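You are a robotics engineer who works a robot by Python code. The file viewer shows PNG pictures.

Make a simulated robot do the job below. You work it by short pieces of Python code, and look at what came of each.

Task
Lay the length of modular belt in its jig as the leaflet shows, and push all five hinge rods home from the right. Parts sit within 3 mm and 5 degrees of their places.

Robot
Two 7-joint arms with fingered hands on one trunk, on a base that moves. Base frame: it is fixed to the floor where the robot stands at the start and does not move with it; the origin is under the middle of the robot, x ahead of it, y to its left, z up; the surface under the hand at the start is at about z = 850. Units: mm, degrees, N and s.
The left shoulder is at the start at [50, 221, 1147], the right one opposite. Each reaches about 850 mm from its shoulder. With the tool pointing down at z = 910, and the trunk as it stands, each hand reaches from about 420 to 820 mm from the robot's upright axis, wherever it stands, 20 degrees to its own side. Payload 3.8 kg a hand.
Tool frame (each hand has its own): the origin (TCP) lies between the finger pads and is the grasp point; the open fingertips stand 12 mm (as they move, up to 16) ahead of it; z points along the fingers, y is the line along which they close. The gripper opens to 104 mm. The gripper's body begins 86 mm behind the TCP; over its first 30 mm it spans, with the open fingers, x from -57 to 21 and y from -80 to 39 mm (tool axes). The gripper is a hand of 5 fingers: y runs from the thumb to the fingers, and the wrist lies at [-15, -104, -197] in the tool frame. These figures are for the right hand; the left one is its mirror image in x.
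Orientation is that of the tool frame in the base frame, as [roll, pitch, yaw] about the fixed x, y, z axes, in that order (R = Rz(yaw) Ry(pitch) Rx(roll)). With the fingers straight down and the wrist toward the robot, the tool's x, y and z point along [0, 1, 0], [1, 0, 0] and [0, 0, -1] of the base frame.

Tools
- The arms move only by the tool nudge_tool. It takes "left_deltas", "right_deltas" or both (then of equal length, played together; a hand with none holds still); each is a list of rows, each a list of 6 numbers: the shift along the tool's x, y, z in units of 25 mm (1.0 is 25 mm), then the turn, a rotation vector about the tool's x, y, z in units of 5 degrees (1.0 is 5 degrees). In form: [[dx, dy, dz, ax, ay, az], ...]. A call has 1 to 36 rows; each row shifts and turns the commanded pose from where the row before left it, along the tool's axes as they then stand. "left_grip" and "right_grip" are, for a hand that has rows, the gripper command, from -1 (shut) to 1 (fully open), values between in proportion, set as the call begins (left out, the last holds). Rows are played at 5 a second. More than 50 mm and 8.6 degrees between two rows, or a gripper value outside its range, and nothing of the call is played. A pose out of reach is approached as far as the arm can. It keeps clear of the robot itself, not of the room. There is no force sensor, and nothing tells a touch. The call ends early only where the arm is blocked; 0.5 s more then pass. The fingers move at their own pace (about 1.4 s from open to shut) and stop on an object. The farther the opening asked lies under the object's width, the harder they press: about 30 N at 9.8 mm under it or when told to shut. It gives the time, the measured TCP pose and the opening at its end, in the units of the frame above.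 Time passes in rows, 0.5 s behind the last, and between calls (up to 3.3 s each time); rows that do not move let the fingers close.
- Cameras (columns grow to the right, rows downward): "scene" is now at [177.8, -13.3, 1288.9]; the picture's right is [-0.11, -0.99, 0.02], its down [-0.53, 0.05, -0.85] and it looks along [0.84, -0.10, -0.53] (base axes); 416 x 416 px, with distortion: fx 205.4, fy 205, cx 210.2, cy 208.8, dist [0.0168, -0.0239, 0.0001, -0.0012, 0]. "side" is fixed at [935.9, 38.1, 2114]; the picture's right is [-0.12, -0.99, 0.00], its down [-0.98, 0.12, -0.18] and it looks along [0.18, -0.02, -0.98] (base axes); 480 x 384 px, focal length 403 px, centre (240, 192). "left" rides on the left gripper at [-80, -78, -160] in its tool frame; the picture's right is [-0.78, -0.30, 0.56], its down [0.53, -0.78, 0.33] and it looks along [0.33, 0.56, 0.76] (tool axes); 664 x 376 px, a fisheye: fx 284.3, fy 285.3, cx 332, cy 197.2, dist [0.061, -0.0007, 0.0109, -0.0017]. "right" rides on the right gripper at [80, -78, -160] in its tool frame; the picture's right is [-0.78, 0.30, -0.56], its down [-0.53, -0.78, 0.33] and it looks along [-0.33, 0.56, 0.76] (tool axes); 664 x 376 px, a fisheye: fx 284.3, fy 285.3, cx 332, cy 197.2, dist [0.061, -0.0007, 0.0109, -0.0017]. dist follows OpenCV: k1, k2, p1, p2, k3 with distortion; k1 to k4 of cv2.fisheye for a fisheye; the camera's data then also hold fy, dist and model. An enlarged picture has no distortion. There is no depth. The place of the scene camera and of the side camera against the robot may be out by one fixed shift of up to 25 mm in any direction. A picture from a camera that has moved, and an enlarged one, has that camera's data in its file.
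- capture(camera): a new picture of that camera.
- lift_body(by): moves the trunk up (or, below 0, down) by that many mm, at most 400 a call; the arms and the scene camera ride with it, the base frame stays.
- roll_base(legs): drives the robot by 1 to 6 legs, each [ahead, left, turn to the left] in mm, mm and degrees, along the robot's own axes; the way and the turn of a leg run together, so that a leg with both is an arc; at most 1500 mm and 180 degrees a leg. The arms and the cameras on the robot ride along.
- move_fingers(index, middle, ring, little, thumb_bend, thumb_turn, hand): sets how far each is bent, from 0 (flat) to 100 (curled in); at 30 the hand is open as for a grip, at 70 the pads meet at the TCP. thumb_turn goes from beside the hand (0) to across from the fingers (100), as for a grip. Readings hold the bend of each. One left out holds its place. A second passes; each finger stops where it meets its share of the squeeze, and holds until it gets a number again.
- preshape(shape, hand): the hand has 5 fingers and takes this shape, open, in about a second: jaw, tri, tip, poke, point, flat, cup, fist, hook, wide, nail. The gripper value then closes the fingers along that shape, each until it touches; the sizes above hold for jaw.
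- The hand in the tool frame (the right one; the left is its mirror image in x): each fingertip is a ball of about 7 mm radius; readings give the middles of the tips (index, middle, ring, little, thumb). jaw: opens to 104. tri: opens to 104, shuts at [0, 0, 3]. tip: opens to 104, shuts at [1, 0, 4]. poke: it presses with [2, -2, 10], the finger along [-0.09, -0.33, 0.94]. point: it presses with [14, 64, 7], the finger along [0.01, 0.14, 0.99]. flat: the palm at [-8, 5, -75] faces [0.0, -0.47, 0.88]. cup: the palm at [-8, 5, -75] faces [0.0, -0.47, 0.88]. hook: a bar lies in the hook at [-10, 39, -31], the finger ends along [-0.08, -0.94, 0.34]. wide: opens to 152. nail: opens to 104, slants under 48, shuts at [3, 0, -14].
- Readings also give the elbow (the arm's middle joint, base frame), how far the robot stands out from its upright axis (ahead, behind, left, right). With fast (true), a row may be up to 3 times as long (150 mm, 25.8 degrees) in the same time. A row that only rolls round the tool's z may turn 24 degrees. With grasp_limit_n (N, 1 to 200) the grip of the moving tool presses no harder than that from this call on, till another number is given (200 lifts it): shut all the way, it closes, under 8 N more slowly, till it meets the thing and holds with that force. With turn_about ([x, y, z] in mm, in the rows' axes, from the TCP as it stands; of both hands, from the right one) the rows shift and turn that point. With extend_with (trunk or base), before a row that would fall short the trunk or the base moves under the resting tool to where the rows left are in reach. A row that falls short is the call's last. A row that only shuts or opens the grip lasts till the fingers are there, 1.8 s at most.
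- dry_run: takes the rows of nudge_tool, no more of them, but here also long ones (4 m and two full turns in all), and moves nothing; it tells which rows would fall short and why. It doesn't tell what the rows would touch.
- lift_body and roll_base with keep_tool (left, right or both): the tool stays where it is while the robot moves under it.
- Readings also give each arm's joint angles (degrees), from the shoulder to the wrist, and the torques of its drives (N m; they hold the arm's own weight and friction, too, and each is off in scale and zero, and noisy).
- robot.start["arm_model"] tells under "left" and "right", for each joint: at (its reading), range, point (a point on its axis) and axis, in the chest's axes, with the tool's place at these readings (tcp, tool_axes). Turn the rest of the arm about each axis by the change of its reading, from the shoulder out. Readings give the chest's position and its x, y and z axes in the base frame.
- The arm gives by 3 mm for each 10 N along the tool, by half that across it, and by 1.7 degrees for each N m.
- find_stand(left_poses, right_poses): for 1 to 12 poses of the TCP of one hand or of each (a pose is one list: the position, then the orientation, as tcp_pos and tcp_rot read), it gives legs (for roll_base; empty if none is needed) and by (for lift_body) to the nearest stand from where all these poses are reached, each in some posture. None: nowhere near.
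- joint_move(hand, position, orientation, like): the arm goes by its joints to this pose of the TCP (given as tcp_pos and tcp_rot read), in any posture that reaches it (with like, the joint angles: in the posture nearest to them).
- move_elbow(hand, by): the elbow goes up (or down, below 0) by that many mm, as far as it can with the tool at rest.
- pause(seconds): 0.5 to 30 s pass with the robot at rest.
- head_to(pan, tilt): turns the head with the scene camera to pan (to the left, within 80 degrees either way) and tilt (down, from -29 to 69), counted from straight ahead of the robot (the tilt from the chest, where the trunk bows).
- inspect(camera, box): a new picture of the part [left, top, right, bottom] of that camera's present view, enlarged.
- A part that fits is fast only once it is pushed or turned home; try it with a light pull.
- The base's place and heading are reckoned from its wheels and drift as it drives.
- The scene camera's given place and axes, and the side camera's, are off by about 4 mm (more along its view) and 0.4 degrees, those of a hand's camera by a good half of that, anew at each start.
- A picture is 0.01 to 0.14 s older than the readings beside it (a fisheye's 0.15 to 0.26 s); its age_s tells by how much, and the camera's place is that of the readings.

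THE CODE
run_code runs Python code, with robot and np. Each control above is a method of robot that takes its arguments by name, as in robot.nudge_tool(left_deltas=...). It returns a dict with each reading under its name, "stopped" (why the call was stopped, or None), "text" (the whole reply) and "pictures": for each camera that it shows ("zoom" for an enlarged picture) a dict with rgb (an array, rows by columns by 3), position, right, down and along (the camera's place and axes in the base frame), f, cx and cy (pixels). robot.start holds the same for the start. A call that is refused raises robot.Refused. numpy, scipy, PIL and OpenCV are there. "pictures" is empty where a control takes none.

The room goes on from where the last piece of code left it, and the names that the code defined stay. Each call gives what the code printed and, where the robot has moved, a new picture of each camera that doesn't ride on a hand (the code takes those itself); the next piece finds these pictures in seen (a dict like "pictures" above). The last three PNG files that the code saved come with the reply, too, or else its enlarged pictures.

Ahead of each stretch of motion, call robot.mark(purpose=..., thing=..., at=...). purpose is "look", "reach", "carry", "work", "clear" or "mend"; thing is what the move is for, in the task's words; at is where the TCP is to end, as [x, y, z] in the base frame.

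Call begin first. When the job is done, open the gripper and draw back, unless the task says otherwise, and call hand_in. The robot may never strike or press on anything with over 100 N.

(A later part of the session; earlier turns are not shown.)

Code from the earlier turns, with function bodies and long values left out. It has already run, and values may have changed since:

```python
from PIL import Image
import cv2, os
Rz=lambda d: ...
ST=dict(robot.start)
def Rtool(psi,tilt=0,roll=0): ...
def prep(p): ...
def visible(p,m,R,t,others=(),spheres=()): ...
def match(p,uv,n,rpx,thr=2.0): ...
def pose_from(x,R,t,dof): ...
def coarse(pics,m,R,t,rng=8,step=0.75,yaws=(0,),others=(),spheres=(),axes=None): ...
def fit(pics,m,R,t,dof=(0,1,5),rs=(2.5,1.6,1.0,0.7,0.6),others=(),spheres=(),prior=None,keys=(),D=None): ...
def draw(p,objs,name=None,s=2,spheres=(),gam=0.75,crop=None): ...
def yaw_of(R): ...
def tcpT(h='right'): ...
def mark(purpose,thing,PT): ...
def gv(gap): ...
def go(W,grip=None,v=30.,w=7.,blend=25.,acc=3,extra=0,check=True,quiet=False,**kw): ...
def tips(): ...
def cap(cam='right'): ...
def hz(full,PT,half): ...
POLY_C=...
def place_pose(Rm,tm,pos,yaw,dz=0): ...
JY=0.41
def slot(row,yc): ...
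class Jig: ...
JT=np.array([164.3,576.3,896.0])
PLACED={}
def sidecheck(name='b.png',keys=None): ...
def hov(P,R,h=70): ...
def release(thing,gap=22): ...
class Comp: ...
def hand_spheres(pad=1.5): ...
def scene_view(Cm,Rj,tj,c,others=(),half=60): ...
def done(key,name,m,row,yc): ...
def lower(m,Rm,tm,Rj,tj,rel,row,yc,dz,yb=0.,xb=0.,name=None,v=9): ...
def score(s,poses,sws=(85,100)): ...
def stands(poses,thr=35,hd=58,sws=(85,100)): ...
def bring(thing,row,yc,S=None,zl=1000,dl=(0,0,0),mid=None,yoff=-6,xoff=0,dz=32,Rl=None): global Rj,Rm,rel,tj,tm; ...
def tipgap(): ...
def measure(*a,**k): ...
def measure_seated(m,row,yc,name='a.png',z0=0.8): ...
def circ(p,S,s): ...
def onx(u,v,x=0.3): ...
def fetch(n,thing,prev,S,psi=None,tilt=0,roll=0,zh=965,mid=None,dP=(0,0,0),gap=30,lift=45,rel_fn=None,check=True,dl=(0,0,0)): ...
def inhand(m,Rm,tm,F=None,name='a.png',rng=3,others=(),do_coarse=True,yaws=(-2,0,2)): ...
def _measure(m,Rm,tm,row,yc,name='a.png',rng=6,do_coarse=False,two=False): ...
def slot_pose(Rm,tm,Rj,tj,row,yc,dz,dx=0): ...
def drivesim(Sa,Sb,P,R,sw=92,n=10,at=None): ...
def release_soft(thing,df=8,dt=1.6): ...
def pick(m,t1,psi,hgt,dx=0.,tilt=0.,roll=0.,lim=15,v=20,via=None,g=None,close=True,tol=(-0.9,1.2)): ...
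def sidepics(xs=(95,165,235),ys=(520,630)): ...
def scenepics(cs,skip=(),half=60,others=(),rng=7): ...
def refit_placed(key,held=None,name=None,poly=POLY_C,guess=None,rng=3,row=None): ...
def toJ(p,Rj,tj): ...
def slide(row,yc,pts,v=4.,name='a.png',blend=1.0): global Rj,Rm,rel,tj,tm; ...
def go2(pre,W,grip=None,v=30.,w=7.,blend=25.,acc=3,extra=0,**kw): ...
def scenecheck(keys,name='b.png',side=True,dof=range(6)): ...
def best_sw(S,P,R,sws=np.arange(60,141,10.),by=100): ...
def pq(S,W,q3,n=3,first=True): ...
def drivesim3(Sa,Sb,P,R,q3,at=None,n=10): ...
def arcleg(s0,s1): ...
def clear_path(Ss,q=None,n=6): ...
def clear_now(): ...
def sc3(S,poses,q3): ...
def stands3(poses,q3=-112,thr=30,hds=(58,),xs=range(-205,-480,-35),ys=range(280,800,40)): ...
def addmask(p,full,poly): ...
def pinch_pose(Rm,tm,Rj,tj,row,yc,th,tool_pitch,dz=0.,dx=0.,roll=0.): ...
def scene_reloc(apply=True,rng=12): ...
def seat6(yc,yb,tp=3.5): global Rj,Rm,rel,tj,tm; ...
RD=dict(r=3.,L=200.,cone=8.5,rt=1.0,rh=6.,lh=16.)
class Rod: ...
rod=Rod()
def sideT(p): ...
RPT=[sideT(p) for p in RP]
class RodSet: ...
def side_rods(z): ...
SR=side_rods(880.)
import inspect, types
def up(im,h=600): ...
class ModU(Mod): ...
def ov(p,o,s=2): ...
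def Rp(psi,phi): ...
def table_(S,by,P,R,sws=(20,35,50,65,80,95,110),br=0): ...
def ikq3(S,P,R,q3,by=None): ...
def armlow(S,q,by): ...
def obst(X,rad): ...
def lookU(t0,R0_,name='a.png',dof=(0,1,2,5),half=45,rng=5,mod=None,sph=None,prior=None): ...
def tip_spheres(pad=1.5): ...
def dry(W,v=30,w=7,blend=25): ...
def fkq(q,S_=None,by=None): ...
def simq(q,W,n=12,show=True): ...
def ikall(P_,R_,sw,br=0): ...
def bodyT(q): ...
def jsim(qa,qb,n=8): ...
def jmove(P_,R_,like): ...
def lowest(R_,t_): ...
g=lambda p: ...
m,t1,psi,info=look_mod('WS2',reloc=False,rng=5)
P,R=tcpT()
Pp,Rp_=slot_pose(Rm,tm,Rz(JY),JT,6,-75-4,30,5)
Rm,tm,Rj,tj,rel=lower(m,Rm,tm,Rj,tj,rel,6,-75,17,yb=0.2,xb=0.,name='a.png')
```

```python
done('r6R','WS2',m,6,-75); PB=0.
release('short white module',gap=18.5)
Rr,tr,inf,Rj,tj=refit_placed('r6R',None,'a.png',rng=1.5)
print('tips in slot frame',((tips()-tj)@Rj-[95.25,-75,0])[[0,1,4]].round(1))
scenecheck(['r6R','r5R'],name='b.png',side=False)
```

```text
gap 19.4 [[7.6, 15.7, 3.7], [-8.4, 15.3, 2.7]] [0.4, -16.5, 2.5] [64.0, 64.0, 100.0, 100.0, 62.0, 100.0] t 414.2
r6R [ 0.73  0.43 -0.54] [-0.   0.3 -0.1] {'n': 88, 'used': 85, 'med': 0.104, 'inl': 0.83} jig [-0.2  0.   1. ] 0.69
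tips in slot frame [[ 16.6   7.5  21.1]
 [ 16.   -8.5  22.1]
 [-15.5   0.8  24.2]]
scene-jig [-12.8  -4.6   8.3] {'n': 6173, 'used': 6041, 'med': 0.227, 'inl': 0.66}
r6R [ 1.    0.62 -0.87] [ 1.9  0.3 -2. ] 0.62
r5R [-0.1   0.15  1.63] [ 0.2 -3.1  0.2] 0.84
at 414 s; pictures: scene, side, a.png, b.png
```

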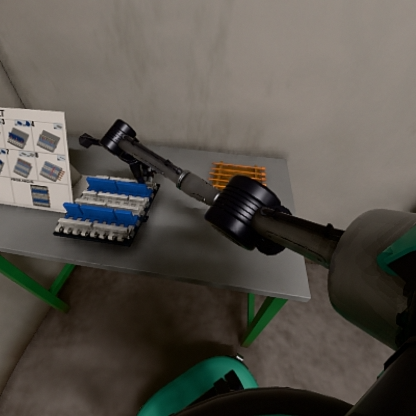

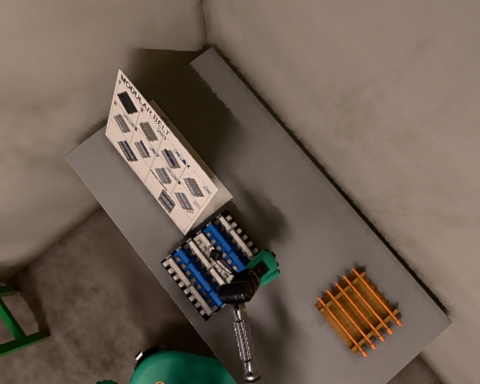

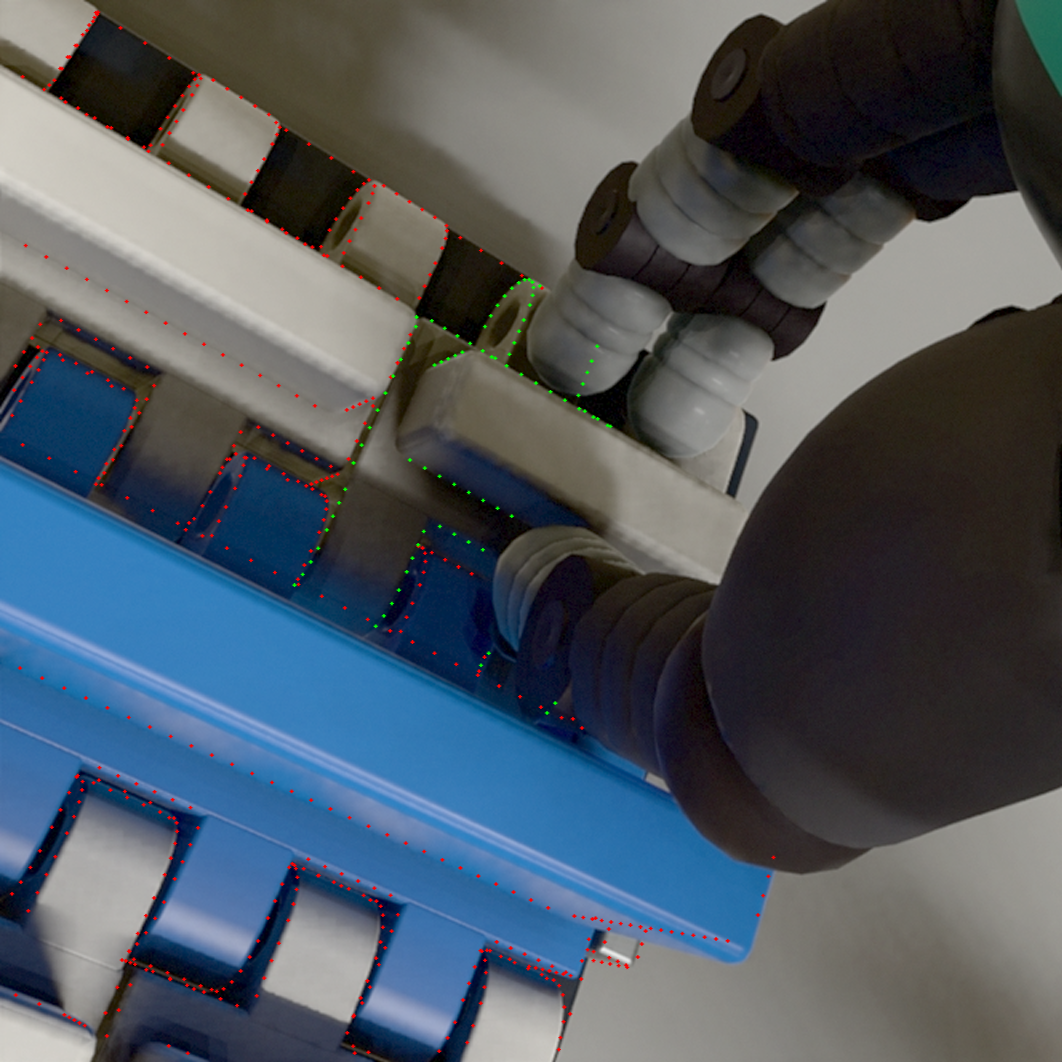

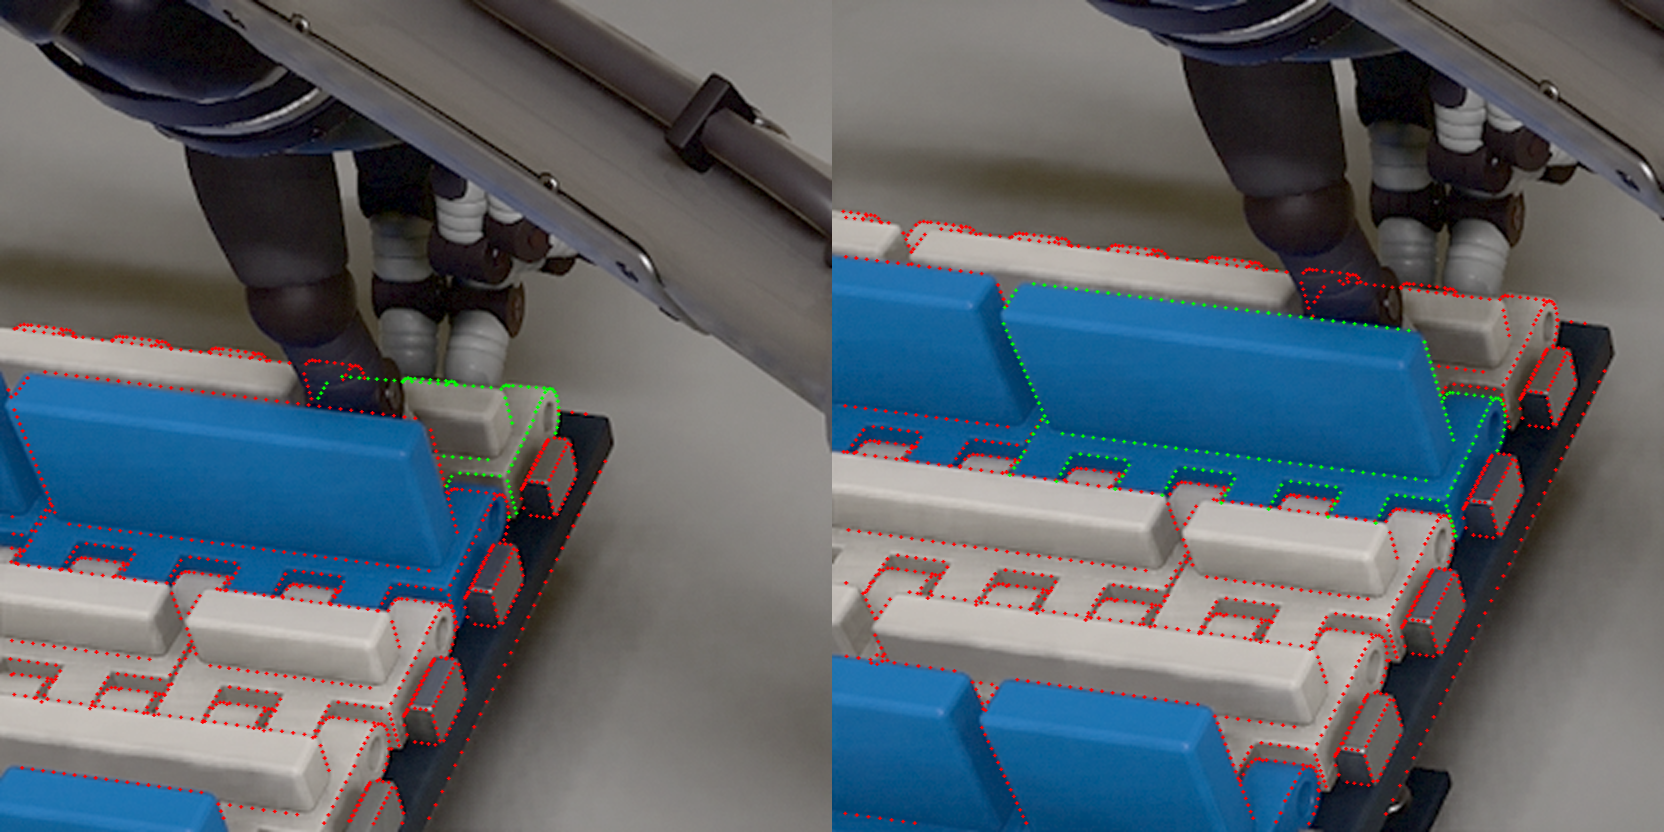

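```python
P,R=tcpT(); Rr5=Rtool(0.4)
mark('reach','hinge rod',(475.9,163,881))
go2([(0,0,1.5),(-0.3,0,5),(-0.8,0,11)],[(P+[-0.5,0,24],R),(P+[14,-12,46],R),(np.array([468,185,945.]),Rr5),(np.array([475.9,163,925.]),Rr5)],v=33,blend=10,acc=2,extra=2)
sidecheck(name='b.png')
scenecheck(['r6R','r5R'],name='a.png',side=True)
```

```text
t 418.3 tcpT [475.  162.8 922.1] ypr [0.3 0.2 0.1] gap 18.0 q [48.4, 38.3, -16.1, 50.8, 20.8, -62.7, 29.8] elbT [  70.   17. 1110.]
r1L dx -0.44 dy -0.20 yaw -0.05 0.75
r1R dx -0.34 dy -0.68 yaw 0.00 0.76
r2L dx -0.38 dy 0.40 yaw 0.23 0.67
r2M dx -0.33 dy -0.21 yaw 0.21 0.7
r2R dx -0.34 dy 0.26 yaw 0.34 0.67
r3R dx -0.29 dy 0.08 yaw -0.17 0.71
r3L dx 0.11 dy 0.86 yaw -0.39 0.6
r4L dx -0.35 dy 0.23 yaw -0.41 0.75
r4M dx -0.50 dy -0.20 yaw -0.16 0.71
r4R dx -0.24 dy -0.64 yaw -0.42 0.71
r5L dx -0.40 dy 0.50 yaw 0.11 0.71
r5R dx -0.38 dy 0.06 yaw 0.14 0.75
r6L dx 0.62 dy 0.99 yaw -0.12 0.68
r6M dx 0.58 dy 0.97 yaw -0.00 0.62
r6R dx 0.25 dy 0.80 yaw 0.60 0.71
scene-jig [-12.9  -4.8   8.7] {'n': 6371, 'used': 6294, 'med': 0.206, 'inl': 0.73}
r6R [0.74 0.62 0.42] [ 0.3 -1.2 -0.3] 0.72
r5R [-0.27  0.14  0.71] [ 0.1 -0.3  0.4] 0.76
at 418 s; pictures: scene, side, b.png, a.png
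```

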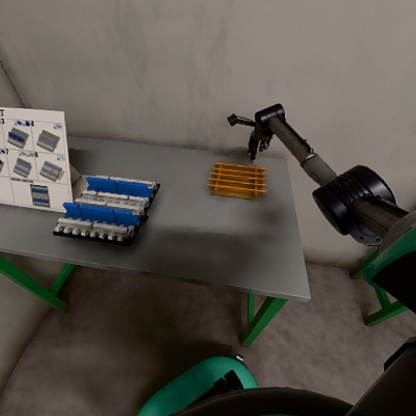

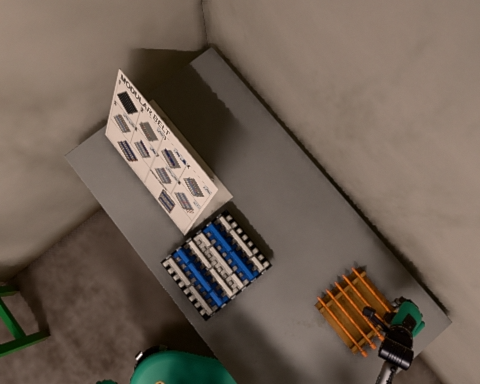

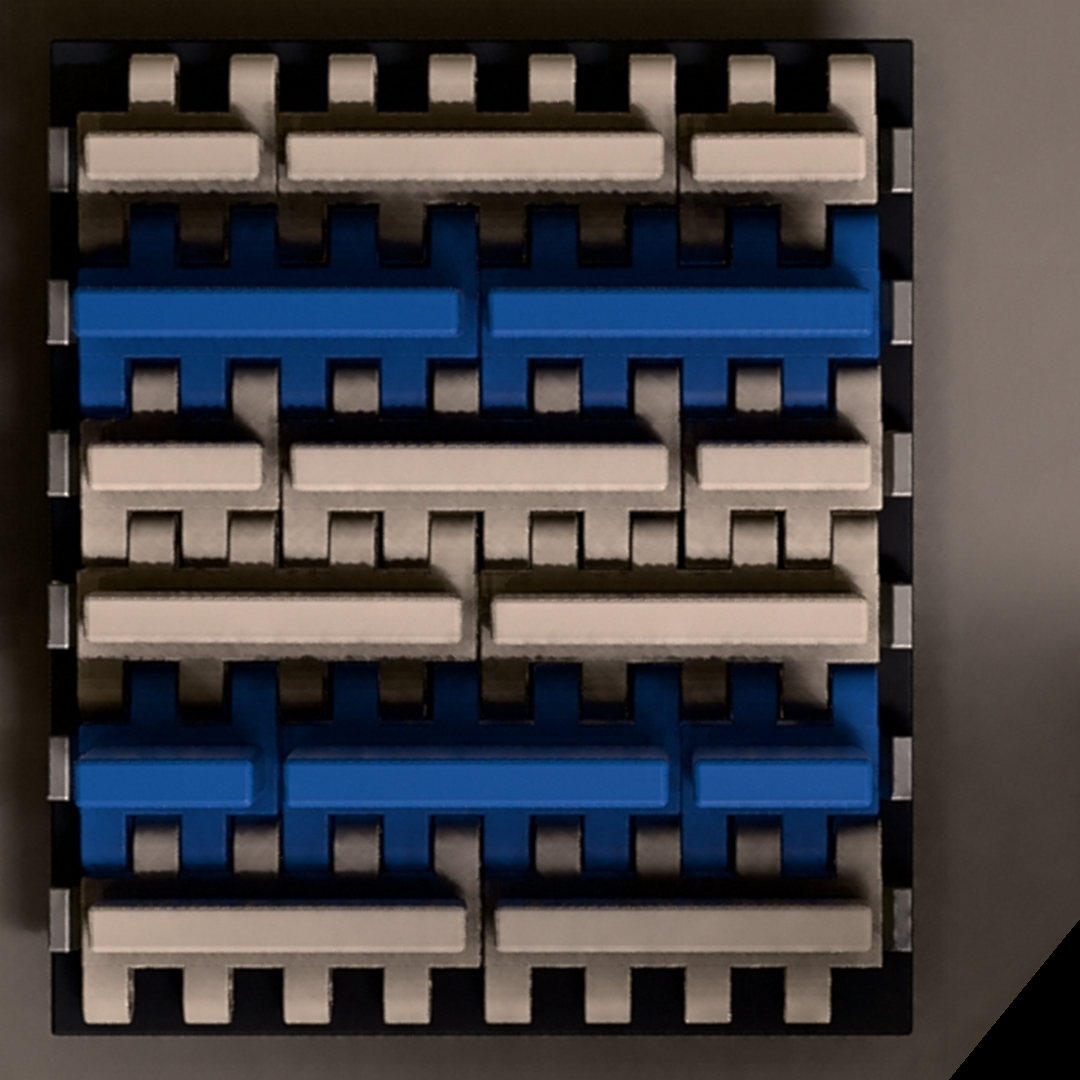

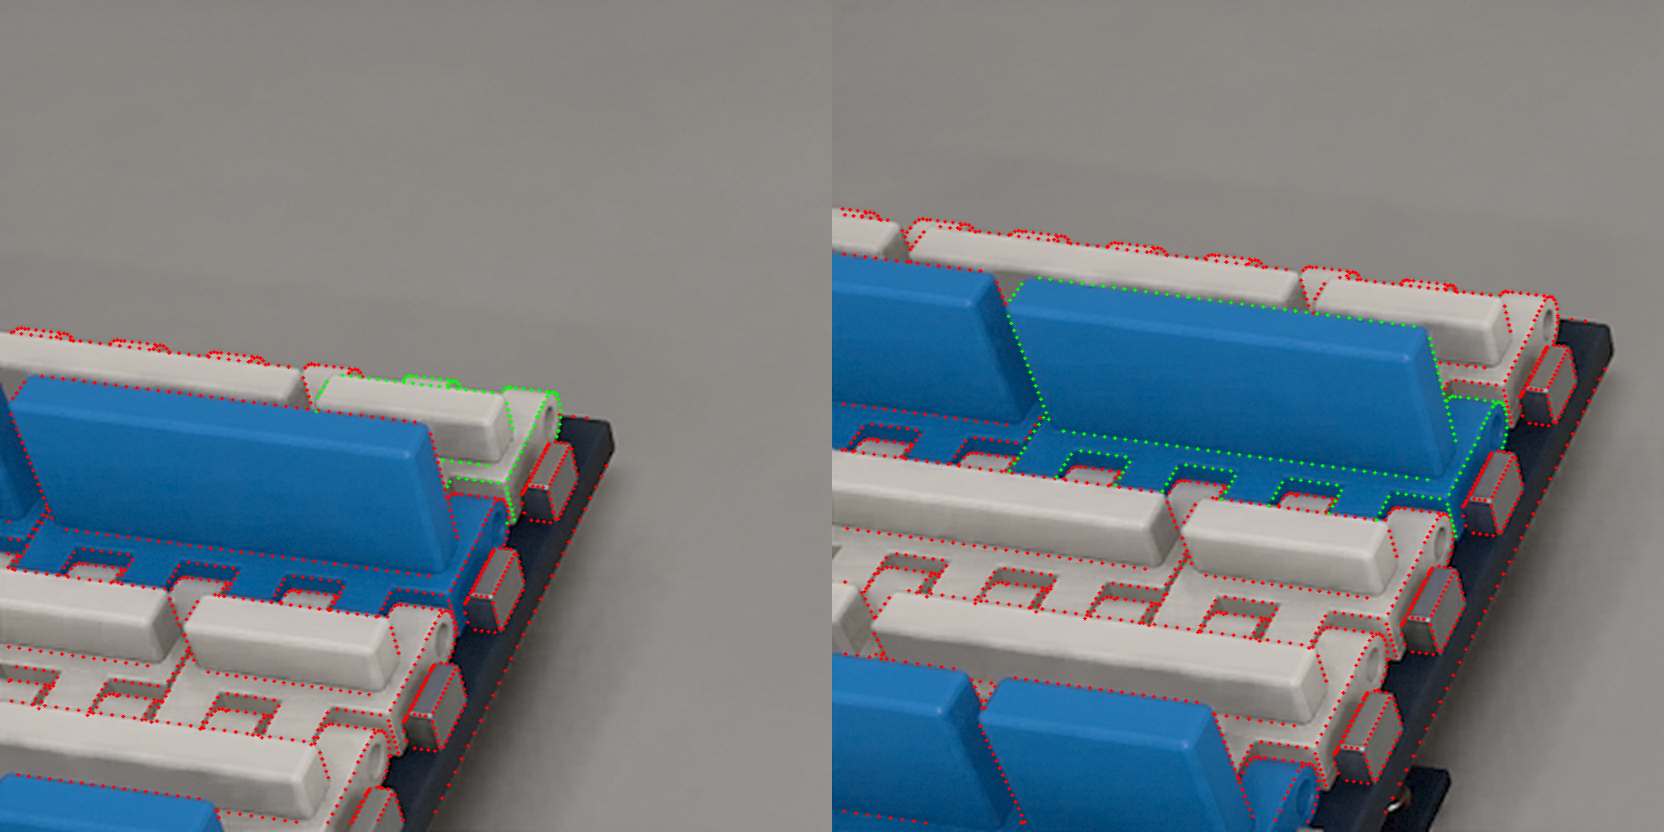

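```python
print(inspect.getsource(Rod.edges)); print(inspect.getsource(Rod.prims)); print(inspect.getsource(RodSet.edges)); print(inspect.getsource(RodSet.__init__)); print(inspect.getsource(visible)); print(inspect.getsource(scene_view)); print(RD); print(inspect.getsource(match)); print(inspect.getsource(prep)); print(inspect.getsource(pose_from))
F=cap(); Image.fromarray(up((255*(F['rgb']/255.)**0.7).astype(np.uint8),900)).save('a.png')
print(RPT)
```

```text
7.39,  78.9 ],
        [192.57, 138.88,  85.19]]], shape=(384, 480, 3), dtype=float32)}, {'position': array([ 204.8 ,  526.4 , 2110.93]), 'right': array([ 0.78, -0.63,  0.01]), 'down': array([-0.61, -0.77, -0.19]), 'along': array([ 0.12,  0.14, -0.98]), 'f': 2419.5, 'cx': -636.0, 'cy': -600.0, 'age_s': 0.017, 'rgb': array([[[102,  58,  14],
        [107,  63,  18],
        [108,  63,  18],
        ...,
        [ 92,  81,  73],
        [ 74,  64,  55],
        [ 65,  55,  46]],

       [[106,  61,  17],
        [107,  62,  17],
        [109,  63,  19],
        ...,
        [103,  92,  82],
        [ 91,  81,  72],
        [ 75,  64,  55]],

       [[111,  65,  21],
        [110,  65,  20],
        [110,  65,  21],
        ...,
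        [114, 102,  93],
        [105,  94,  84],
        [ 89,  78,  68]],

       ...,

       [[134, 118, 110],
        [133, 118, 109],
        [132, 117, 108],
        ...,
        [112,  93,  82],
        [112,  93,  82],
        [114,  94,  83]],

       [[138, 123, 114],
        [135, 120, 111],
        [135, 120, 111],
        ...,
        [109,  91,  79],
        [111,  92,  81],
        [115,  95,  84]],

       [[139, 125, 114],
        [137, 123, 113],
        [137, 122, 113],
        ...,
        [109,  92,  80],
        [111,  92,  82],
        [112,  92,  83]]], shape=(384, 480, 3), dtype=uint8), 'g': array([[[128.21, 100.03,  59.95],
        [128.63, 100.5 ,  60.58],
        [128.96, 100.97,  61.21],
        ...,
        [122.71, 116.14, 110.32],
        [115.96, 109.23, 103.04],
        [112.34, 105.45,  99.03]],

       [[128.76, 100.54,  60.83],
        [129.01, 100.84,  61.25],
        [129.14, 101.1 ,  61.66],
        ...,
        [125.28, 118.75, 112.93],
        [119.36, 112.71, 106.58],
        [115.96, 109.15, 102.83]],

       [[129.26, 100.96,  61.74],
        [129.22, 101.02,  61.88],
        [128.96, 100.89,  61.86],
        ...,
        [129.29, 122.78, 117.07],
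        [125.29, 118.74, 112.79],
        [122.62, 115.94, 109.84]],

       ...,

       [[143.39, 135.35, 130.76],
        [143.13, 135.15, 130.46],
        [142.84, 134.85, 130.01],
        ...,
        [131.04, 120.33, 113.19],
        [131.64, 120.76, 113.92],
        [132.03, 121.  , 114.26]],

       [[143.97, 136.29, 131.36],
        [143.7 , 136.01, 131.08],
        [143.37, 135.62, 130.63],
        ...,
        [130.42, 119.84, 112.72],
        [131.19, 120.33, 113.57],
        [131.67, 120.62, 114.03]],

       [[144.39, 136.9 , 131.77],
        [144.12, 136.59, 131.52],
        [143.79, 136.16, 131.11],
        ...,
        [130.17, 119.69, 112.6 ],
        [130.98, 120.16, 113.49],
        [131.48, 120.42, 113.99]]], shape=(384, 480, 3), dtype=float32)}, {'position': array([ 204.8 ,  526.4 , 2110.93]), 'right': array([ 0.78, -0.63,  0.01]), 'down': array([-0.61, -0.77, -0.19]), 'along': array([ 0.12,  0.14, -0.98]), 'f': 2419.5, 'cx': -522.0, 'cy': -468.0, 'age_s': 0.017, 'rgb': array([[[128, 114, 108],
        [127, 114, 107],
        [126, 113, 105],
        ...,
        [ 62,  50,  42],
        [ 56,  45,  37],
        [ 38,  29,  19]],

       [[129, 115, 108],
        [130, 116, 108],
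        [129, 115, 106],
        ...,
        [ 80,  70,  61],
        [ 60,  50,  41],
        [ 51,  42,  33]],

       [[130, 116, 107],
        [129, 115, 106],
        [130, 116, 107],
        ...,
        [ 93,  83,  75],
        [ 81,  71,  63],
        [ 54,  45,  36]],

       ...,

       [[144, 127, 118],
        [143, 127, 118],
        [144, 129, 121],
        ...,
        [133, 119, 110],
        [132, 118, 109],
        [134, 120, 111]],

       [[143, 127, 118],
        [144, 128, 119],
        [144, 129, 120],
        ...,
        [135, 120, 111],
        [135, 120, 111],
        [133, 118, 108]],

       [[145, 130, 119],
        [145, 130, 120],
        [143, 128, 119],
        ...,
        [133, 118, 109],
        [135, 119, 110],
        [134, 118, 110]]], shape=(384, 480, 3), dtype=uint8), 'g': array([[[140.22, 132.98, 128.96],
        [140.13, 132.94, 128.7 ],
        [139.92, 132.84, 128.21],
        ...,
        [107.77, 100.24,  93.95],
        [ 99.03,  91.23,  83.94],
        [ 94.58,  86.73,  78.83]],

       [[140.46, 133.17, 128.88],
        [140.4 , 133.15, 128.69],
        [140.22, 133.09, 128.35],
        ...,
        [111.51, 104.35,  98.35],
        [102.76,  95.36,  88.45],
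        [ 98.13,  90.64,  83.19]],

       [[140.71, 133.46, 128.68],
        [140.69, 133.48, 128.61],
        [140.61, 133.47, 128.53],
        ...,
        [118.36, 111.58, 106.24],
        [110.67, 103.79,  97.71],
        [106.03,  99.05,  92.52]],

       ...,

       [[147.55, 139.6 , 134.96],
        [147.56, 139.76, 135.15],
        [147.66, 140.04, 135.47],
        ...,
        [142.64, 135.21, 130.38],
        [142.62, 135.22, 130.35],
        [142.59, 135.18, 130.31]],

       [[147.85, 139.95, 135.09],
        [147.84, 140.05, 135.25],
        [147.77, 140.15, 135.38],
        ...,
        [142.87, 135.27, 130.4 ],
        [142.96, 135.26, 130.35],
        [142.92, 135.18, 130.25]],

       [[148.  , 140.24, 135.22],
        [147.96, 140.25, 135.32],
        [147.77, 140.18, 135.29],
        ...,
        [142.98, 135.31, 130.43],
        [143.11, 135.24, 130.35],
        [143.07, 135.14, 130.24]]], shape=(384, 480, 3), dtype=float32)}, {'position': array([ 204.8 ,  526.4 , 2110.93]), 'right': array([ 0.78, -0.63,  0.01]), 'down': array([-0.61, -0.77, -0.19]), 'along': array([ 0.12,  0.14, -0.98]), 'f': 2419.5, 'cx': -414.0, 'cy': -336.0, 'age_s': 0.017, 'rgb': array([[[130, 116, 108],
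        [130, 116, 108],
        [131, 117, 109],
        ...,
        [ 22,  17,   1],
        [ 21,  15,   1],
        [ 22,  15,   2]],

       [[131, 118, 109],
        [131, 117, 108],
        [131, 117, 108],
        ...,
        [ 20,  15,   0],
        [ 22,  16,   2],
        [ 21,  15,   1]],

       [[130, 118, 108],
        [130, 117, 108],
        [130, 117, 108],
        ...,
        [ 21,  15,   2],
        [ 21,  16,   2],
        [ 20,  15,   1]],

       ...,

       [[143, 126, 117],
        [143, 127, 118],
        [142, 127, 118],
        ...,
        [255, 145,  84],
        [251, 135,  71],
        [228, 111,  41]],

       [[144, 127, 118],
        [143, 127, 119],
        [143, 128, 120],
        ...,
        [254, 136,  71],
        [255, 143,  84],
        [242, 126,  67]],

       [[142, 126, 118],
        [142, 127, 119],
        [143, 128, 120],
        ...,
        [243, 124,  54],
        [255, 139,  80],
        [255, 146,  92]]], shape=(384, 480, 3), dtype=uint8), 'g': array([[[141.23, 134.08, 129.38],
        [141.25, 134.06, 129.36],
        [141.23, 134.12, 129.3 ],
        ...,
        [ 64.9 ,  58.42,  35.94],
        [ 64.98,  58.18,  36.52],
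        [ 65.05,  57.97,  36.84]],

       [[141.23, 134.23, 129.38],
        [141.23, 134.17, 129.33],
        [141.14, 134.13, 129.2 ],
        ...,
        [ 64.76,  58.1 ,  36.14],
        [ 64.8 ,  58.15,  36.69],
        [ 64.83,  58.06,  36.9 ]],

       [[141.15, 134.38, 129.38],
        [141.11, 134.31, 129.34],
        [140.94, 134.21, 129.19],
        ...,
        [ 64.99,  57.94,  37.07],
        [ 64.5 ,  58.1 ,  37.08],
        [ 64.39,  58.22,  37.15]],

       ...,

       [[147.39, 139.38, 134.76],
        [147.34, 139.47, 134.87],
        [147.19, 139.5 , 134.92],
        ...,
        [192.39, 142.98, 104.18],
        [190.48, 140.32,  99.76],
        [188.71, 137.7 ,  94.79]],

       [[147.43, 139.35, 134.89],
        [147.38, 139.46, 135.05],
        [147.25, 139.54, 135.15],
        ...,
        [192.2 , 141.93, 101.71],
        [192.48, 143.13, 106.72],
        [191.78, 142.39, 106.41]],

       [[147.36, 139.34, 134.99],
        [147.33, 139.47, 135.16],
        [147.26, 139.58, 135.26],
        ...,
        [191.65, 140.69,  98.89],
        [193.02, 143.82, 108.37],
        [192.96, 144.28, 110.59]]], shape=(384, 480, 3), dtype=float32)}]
at 418 s; pictures: a.png
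```

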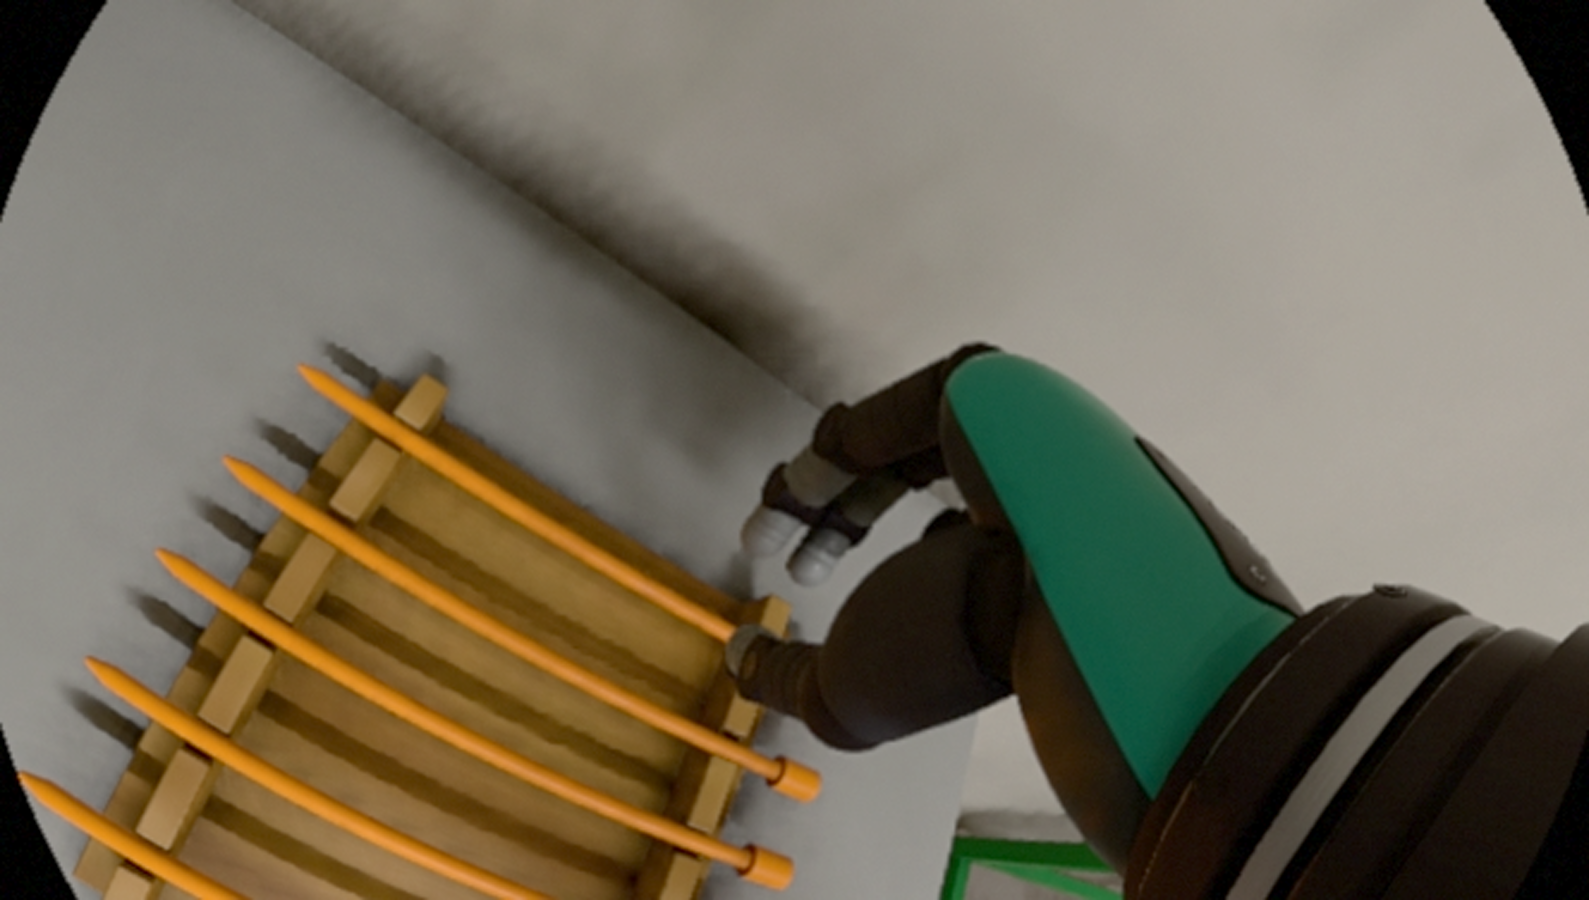

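```python
print(RD); print([(np.round(yaw_of(a[1]),2),a[2].round(1)) if len(a)>2 else a for a in SR] if isinstance(SR,list) else type(SR))
```

```text
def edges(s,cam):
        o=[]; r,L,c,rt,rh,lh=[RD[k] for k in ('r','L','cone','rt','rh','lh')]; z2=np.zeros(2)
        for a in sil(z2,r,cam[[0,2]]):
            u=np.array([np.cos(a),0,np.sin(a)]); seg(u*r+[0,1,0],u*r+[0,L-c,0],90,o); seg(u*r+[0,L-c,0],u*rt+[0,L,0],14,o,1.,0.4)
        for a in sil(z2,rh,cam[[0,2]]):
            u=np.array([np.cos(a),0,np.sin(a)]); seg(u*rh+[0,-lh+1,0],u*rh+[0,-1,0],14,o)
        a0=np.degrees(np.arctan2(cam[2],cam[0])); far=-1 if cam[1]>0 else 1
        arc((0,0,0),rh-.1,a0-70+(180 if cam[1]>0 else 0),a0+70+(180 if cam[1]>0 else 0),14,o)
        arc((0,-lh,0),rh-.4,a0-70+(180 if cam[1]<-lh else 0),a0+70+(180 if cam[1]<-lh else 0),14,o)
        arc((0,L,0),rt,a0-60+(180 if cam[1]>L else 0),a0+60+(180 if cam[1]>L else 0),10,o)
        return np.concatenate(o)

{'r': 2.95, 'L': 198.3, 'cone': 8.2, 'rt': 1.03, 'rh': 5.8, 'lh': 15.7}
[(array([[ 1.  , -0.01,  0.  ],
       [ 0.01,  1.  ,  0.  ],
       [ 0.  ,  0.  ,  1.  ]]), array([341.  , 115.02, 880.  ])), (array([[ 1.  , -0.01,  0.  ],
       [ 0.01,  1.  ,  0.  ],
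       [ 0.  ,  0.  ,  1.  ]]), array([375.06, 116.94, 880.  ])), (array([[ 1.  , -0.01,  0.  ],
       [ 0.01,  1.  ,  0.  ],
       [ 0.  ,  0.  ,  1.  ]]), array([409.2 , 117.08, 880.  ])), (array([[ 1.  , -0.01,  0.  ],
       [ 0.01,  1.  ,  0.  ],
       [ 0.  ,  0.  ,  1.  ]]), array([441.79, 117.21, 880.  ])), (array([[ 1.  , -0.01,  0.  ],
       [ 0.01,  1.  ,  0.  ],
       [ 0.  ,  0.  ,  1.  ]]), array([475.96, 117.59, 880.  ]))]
at 418 s; pictures: none, as the robot has not moved
```

```python
RACK={i:(SR[i][0].copy(),SR[i][1].copy()) for i in range(5)}; RACK[0][1][1]=116.7
def look_rack(i,name='a.png',rng=5,F=None):
    F=F or cap(); sph=hand_spheres(2.5); Ri,ti=RACK[i]; ks=[k for k in RACK if k<=i]
    RSet=RodSet([(RACK[k][0],RACK[k][1]-ti) for k in ks]); cs=[(ti[0]-dx,y,878) for dx in ((5,60) if i>0 else (0,)) for y in (295,235,175)]+[(ti[0]-(45 if i>0 else 0),120,878)]
    pics=[addmask(hz(F,np.array(c,float),42),F,POLY_C) for c in cs]
    R1,t1=coarse(pics,RSet,np.eye(3),ti+[0,0,-1],rng=rng,step=.8,spheres=sph)
    R1,t1,info=fit(pics,RSet,R1,t1,dof=(0,1,2,5),rs=(3,2,1.4,1,.7,.5),spheres=sph)
    R2,t2,inf2=fit(pics,rod,R1@Ri,t1,dof=(0,1,5),rs=(1.4,1,.7,.5),spheres=sph)
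    print('set',(t1-ti).round(2),round(yaw_of(R1),2),info,'| rod',t2.round(2),round(yaw_of(R2),2),inf2)
    if name: Image.fromarray(np.hstack([up(draw(p,[(RSet,R1,t1)],None,1.3,spheres=sph),620) for p in (pics[0],pics[2],pics[-1])])).save(name)
    return R2,t2,pics
R2,t2,picsR=look_rack(4)
```

```text
set [-2.    1.92 -6.27] -0.02 {'n': 1454, 'used': 1174, 'med': 0.171, 'inl': 0.57} | rod [473.46 119.3  873.73] 0.4 {'n': 331, 'used': 132, 'med': 0.05, 'inl': 0.34}
at 418 s; pictures: a.png
```

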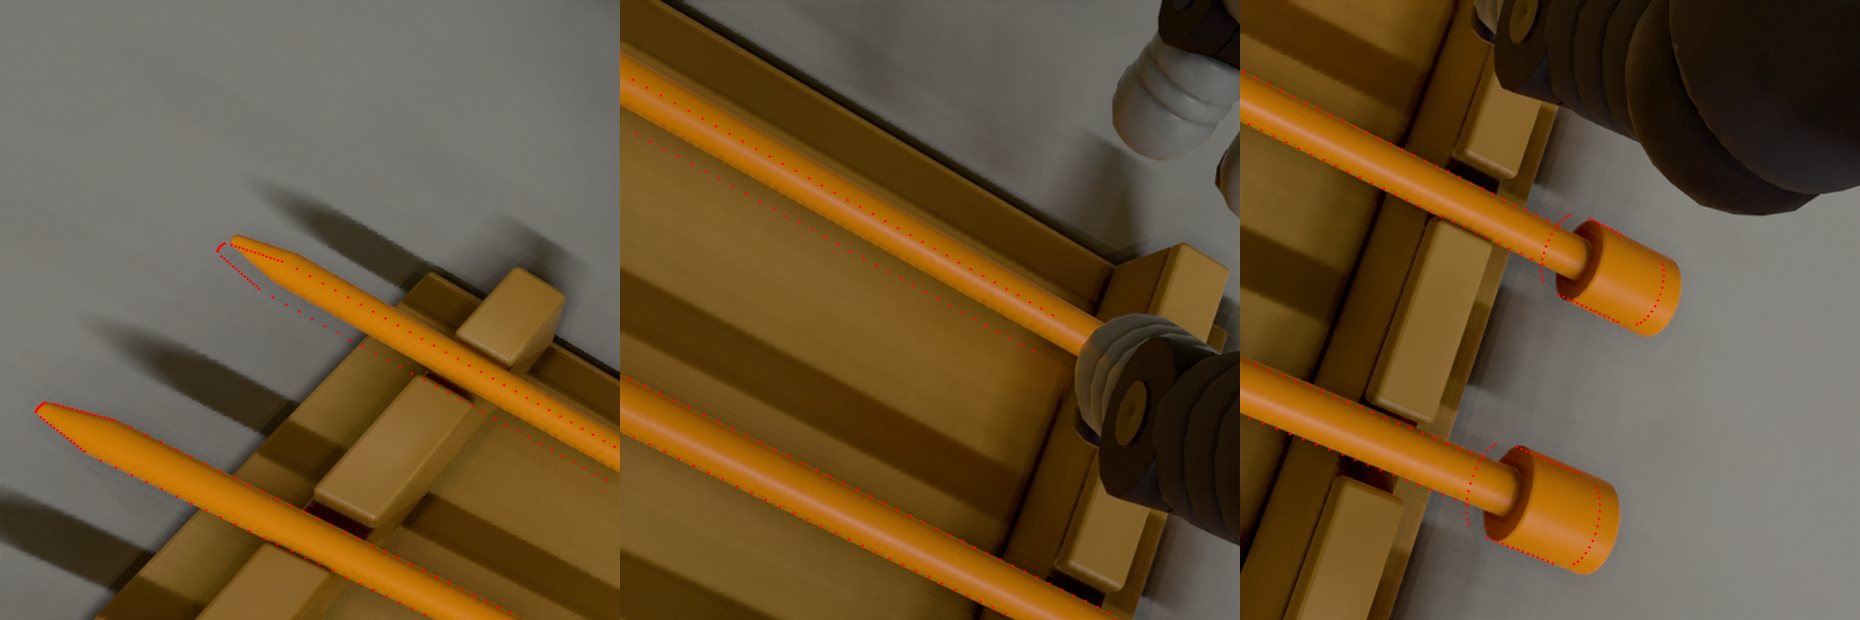

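```python
def orange(p,k=1.45,lo=8):
    q={a:b for a,b in p.items() if a!='g'}; im=p['rgb'].astype(np.float32); f=np.clip(im[...,0]-k*im[...,1]-lo,0,22)*4
    q['g']=cv2.GaussianBlur(np.repeat(f[...,None],3,2),(0,0),0.9); return q
po=[orange(p) for p in picsR]
Image.fromarray(np.hstack([up((p['g']*2.5).clip(0,255).astype(np.uint8),620) for p in (po[0],po[2],po[-1])])).save('b.png')
sph=hand_spheres(2.5); res={}
for i in (4,3,2):
    Ri,ti=RACK[i]; R1,t1=coarse(po,rod,Ri,ti+[0,0,-2],rng=6,step=.6,spheres=sph)
    R1,t1,info=fit(po,rod,R1,t1,dof=(0,1,2,5),rs=(3,2,1.4,1,.7,.5),spheres=sph); print(i,t1.round(2),round(yaw_of(R1),2),info); res[i]=(rod,R1,t1)
Image.fromarray(np.hstack([up(draw(p,list(res.values()),None,1.3,spheres=sph),620) for p in (po[0],po[2],po[-1])])).save('a.png')
```

```text
4 [474.75 117.35 878.72] 0.44 {'n': 316, 'used': 316, 'med': 0.038, 'inl': 1.0}
3 [438.99 117.88 877.06] 0.29 {'n': 561, 'used': 561, 'med': 0.095, 'inl': 0.99}
2 [407.22 117.75 876.94] 0.28 {'n': 395, 'used': 395, 'med': 0.143, 'inl': 0.97}
at 418 s; pictures: b.png, a.png
```

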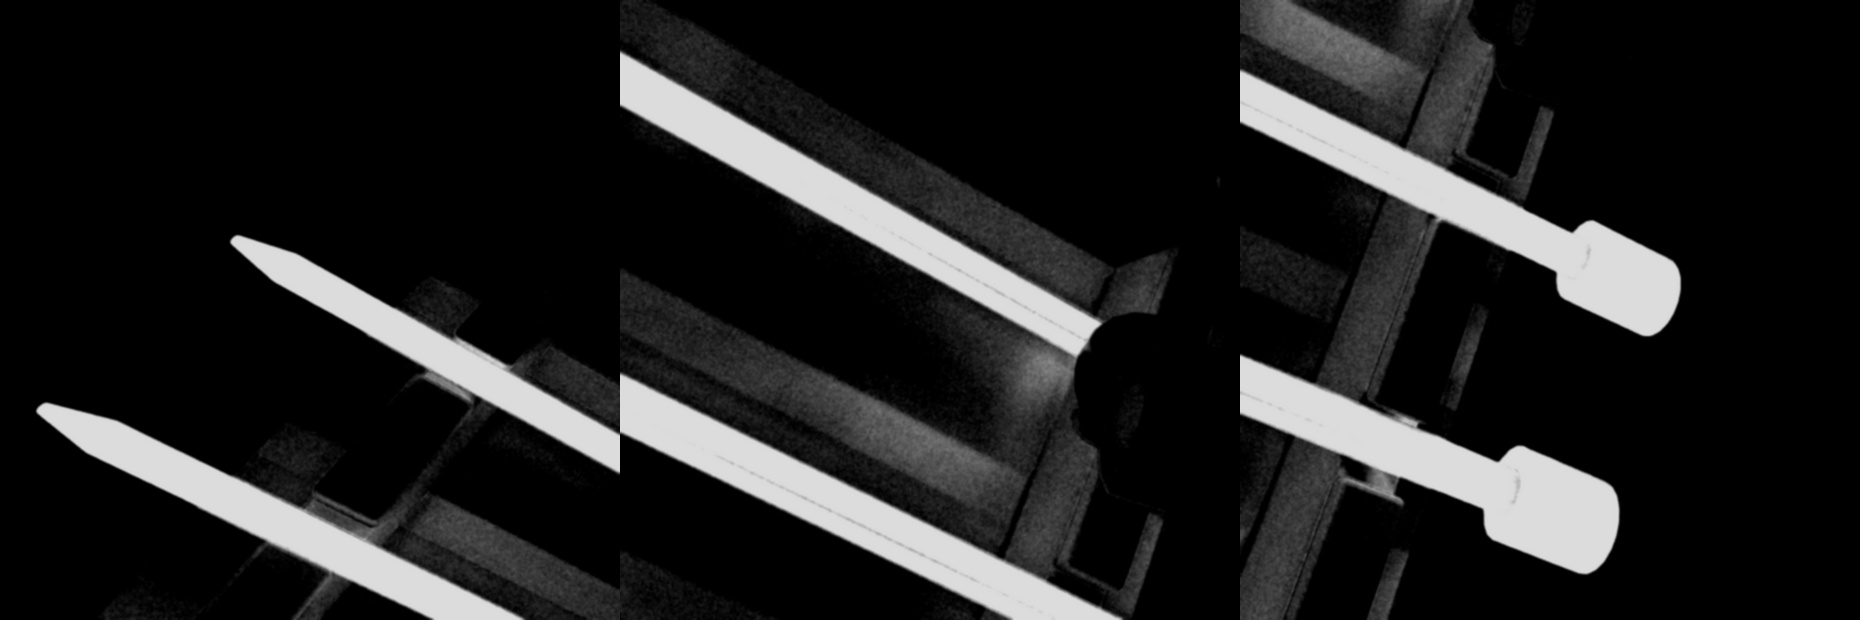

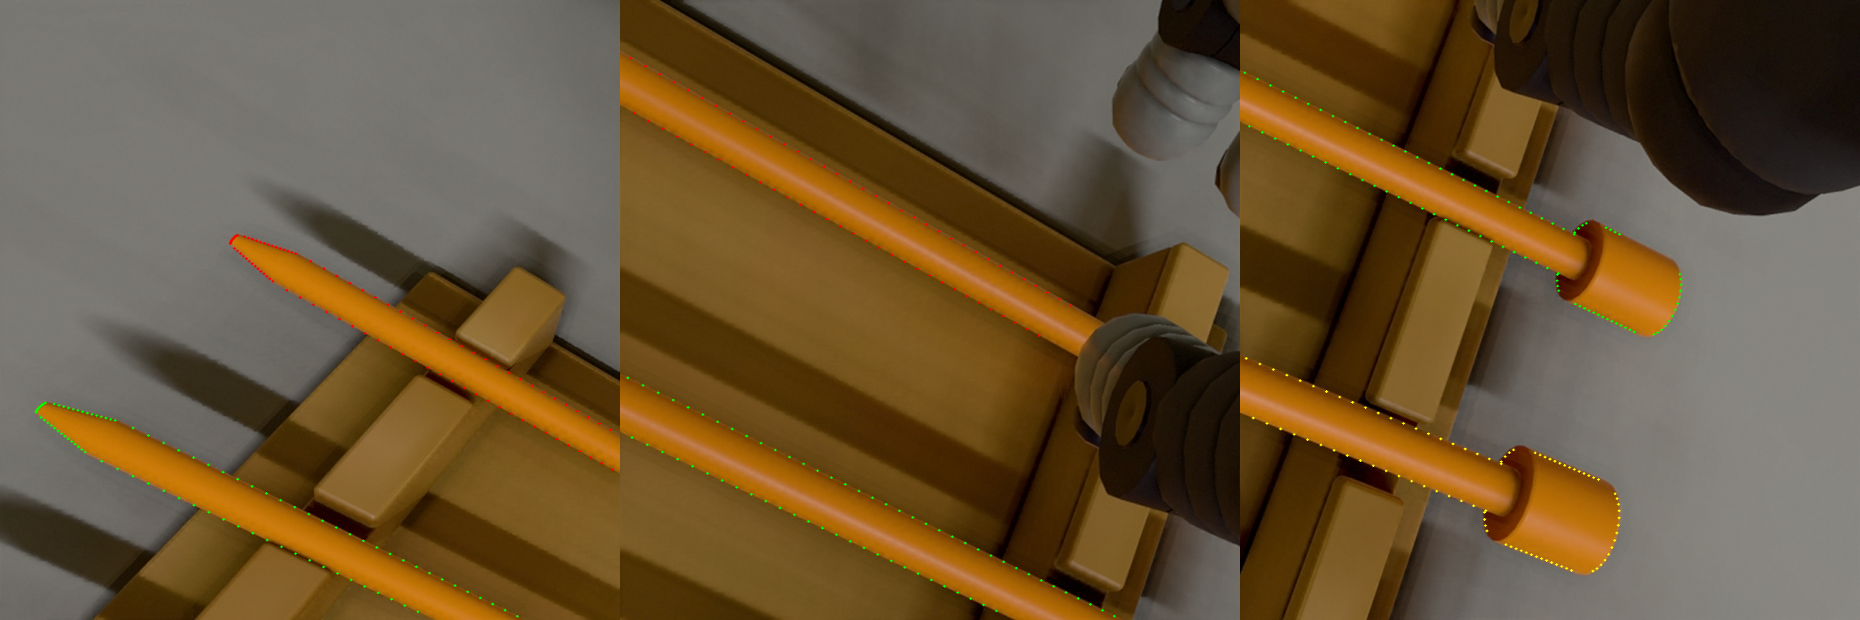

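```python
def rod_pics(F,Rr,tr,ys=(185,130,80),half=40,poly=POLY_C): return [orange(addmask(hz(F,tr+Rr@[0,y,0],half),F,poly)) for y in ys]
def rod_at_grip(Rr,tr,name='a.png',dof=(0,1,5)):
    F=cap(); sph=hand_spheres(2.5); po=rod_pics(F,Rr,tr,(185,130,75))
    R1,t1=coarse(po,rod,Rr,tr,rng=4,step=.6,spheres=sph,axes=np.array([[1.,0,0],[0,.5,0]])); R1,t1,info=fit(po,rod,R1,t1,dof=dof,rs=(2.5,1.6,1,.7,.5),spheres=sph)
    P,R=tcpT(); a=R.T@R1[:,1]; b=R.T@(t1-P); b=b-a*b[0]/a[0]
    print('rod',t1.round(2),'yaw',round(yaw_of(R1),2),info,'| axis in tool at x=0:',b.round(2),'dir',np.degrees(a[1:]).round(2))
    if name: Image.fromarray(np.hstack([up(draw(p,[(rod,R1,t1)],None,1.3,spheres=sph),620) for p in (po[0],po[2],hz(F,P,30))])).save(name)
    return R1,t1,b
RACK[3]=(res[3][1],res[3][2]); RACK[2]=(res[2][1],res[2][2])
Rr,tr=Rz(0.42),np.array([475.2,117.3,877.5]); Pg=tr+Rr@[0,46,2.7]
go([(Pg+[0,0,10],Rtool(0.42)),(Pg,Rtool(0.42))],grip=gv(16),v=14,blend=6,acc=2.5,extra=2)
Rr,tr,b=rod_at_grip(Rr,tr); print(ST['right_fingertips'])
```

```text
t 420.0 tcpT [474.1 162.3 881.2] ypr [0.3 0.3 0. ] gap 15.5 q [48.0, 35.9, -16.7, 44.5, 19.5, -56.4, 29.9] elbT [  65.   25. 1105.]
rod [475.39 117.51 877.5 ] yaw 0.43 {'n': 254, 'used': 254, 'med': 0.035, 'inl': 1.0} | axis in tool at x=0: [0.   0.99 3.67] dir [-0.16  0.02]
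[[8.5, 15.7, 4.6], [-8.8, 15.6, 3.9], [-25.4, -7.3, -55.9], [-37.0, -7.5, -62.3], [0.0, -15.7, 2.8]]
at 420 s; pictures: scene, side, a.png
```

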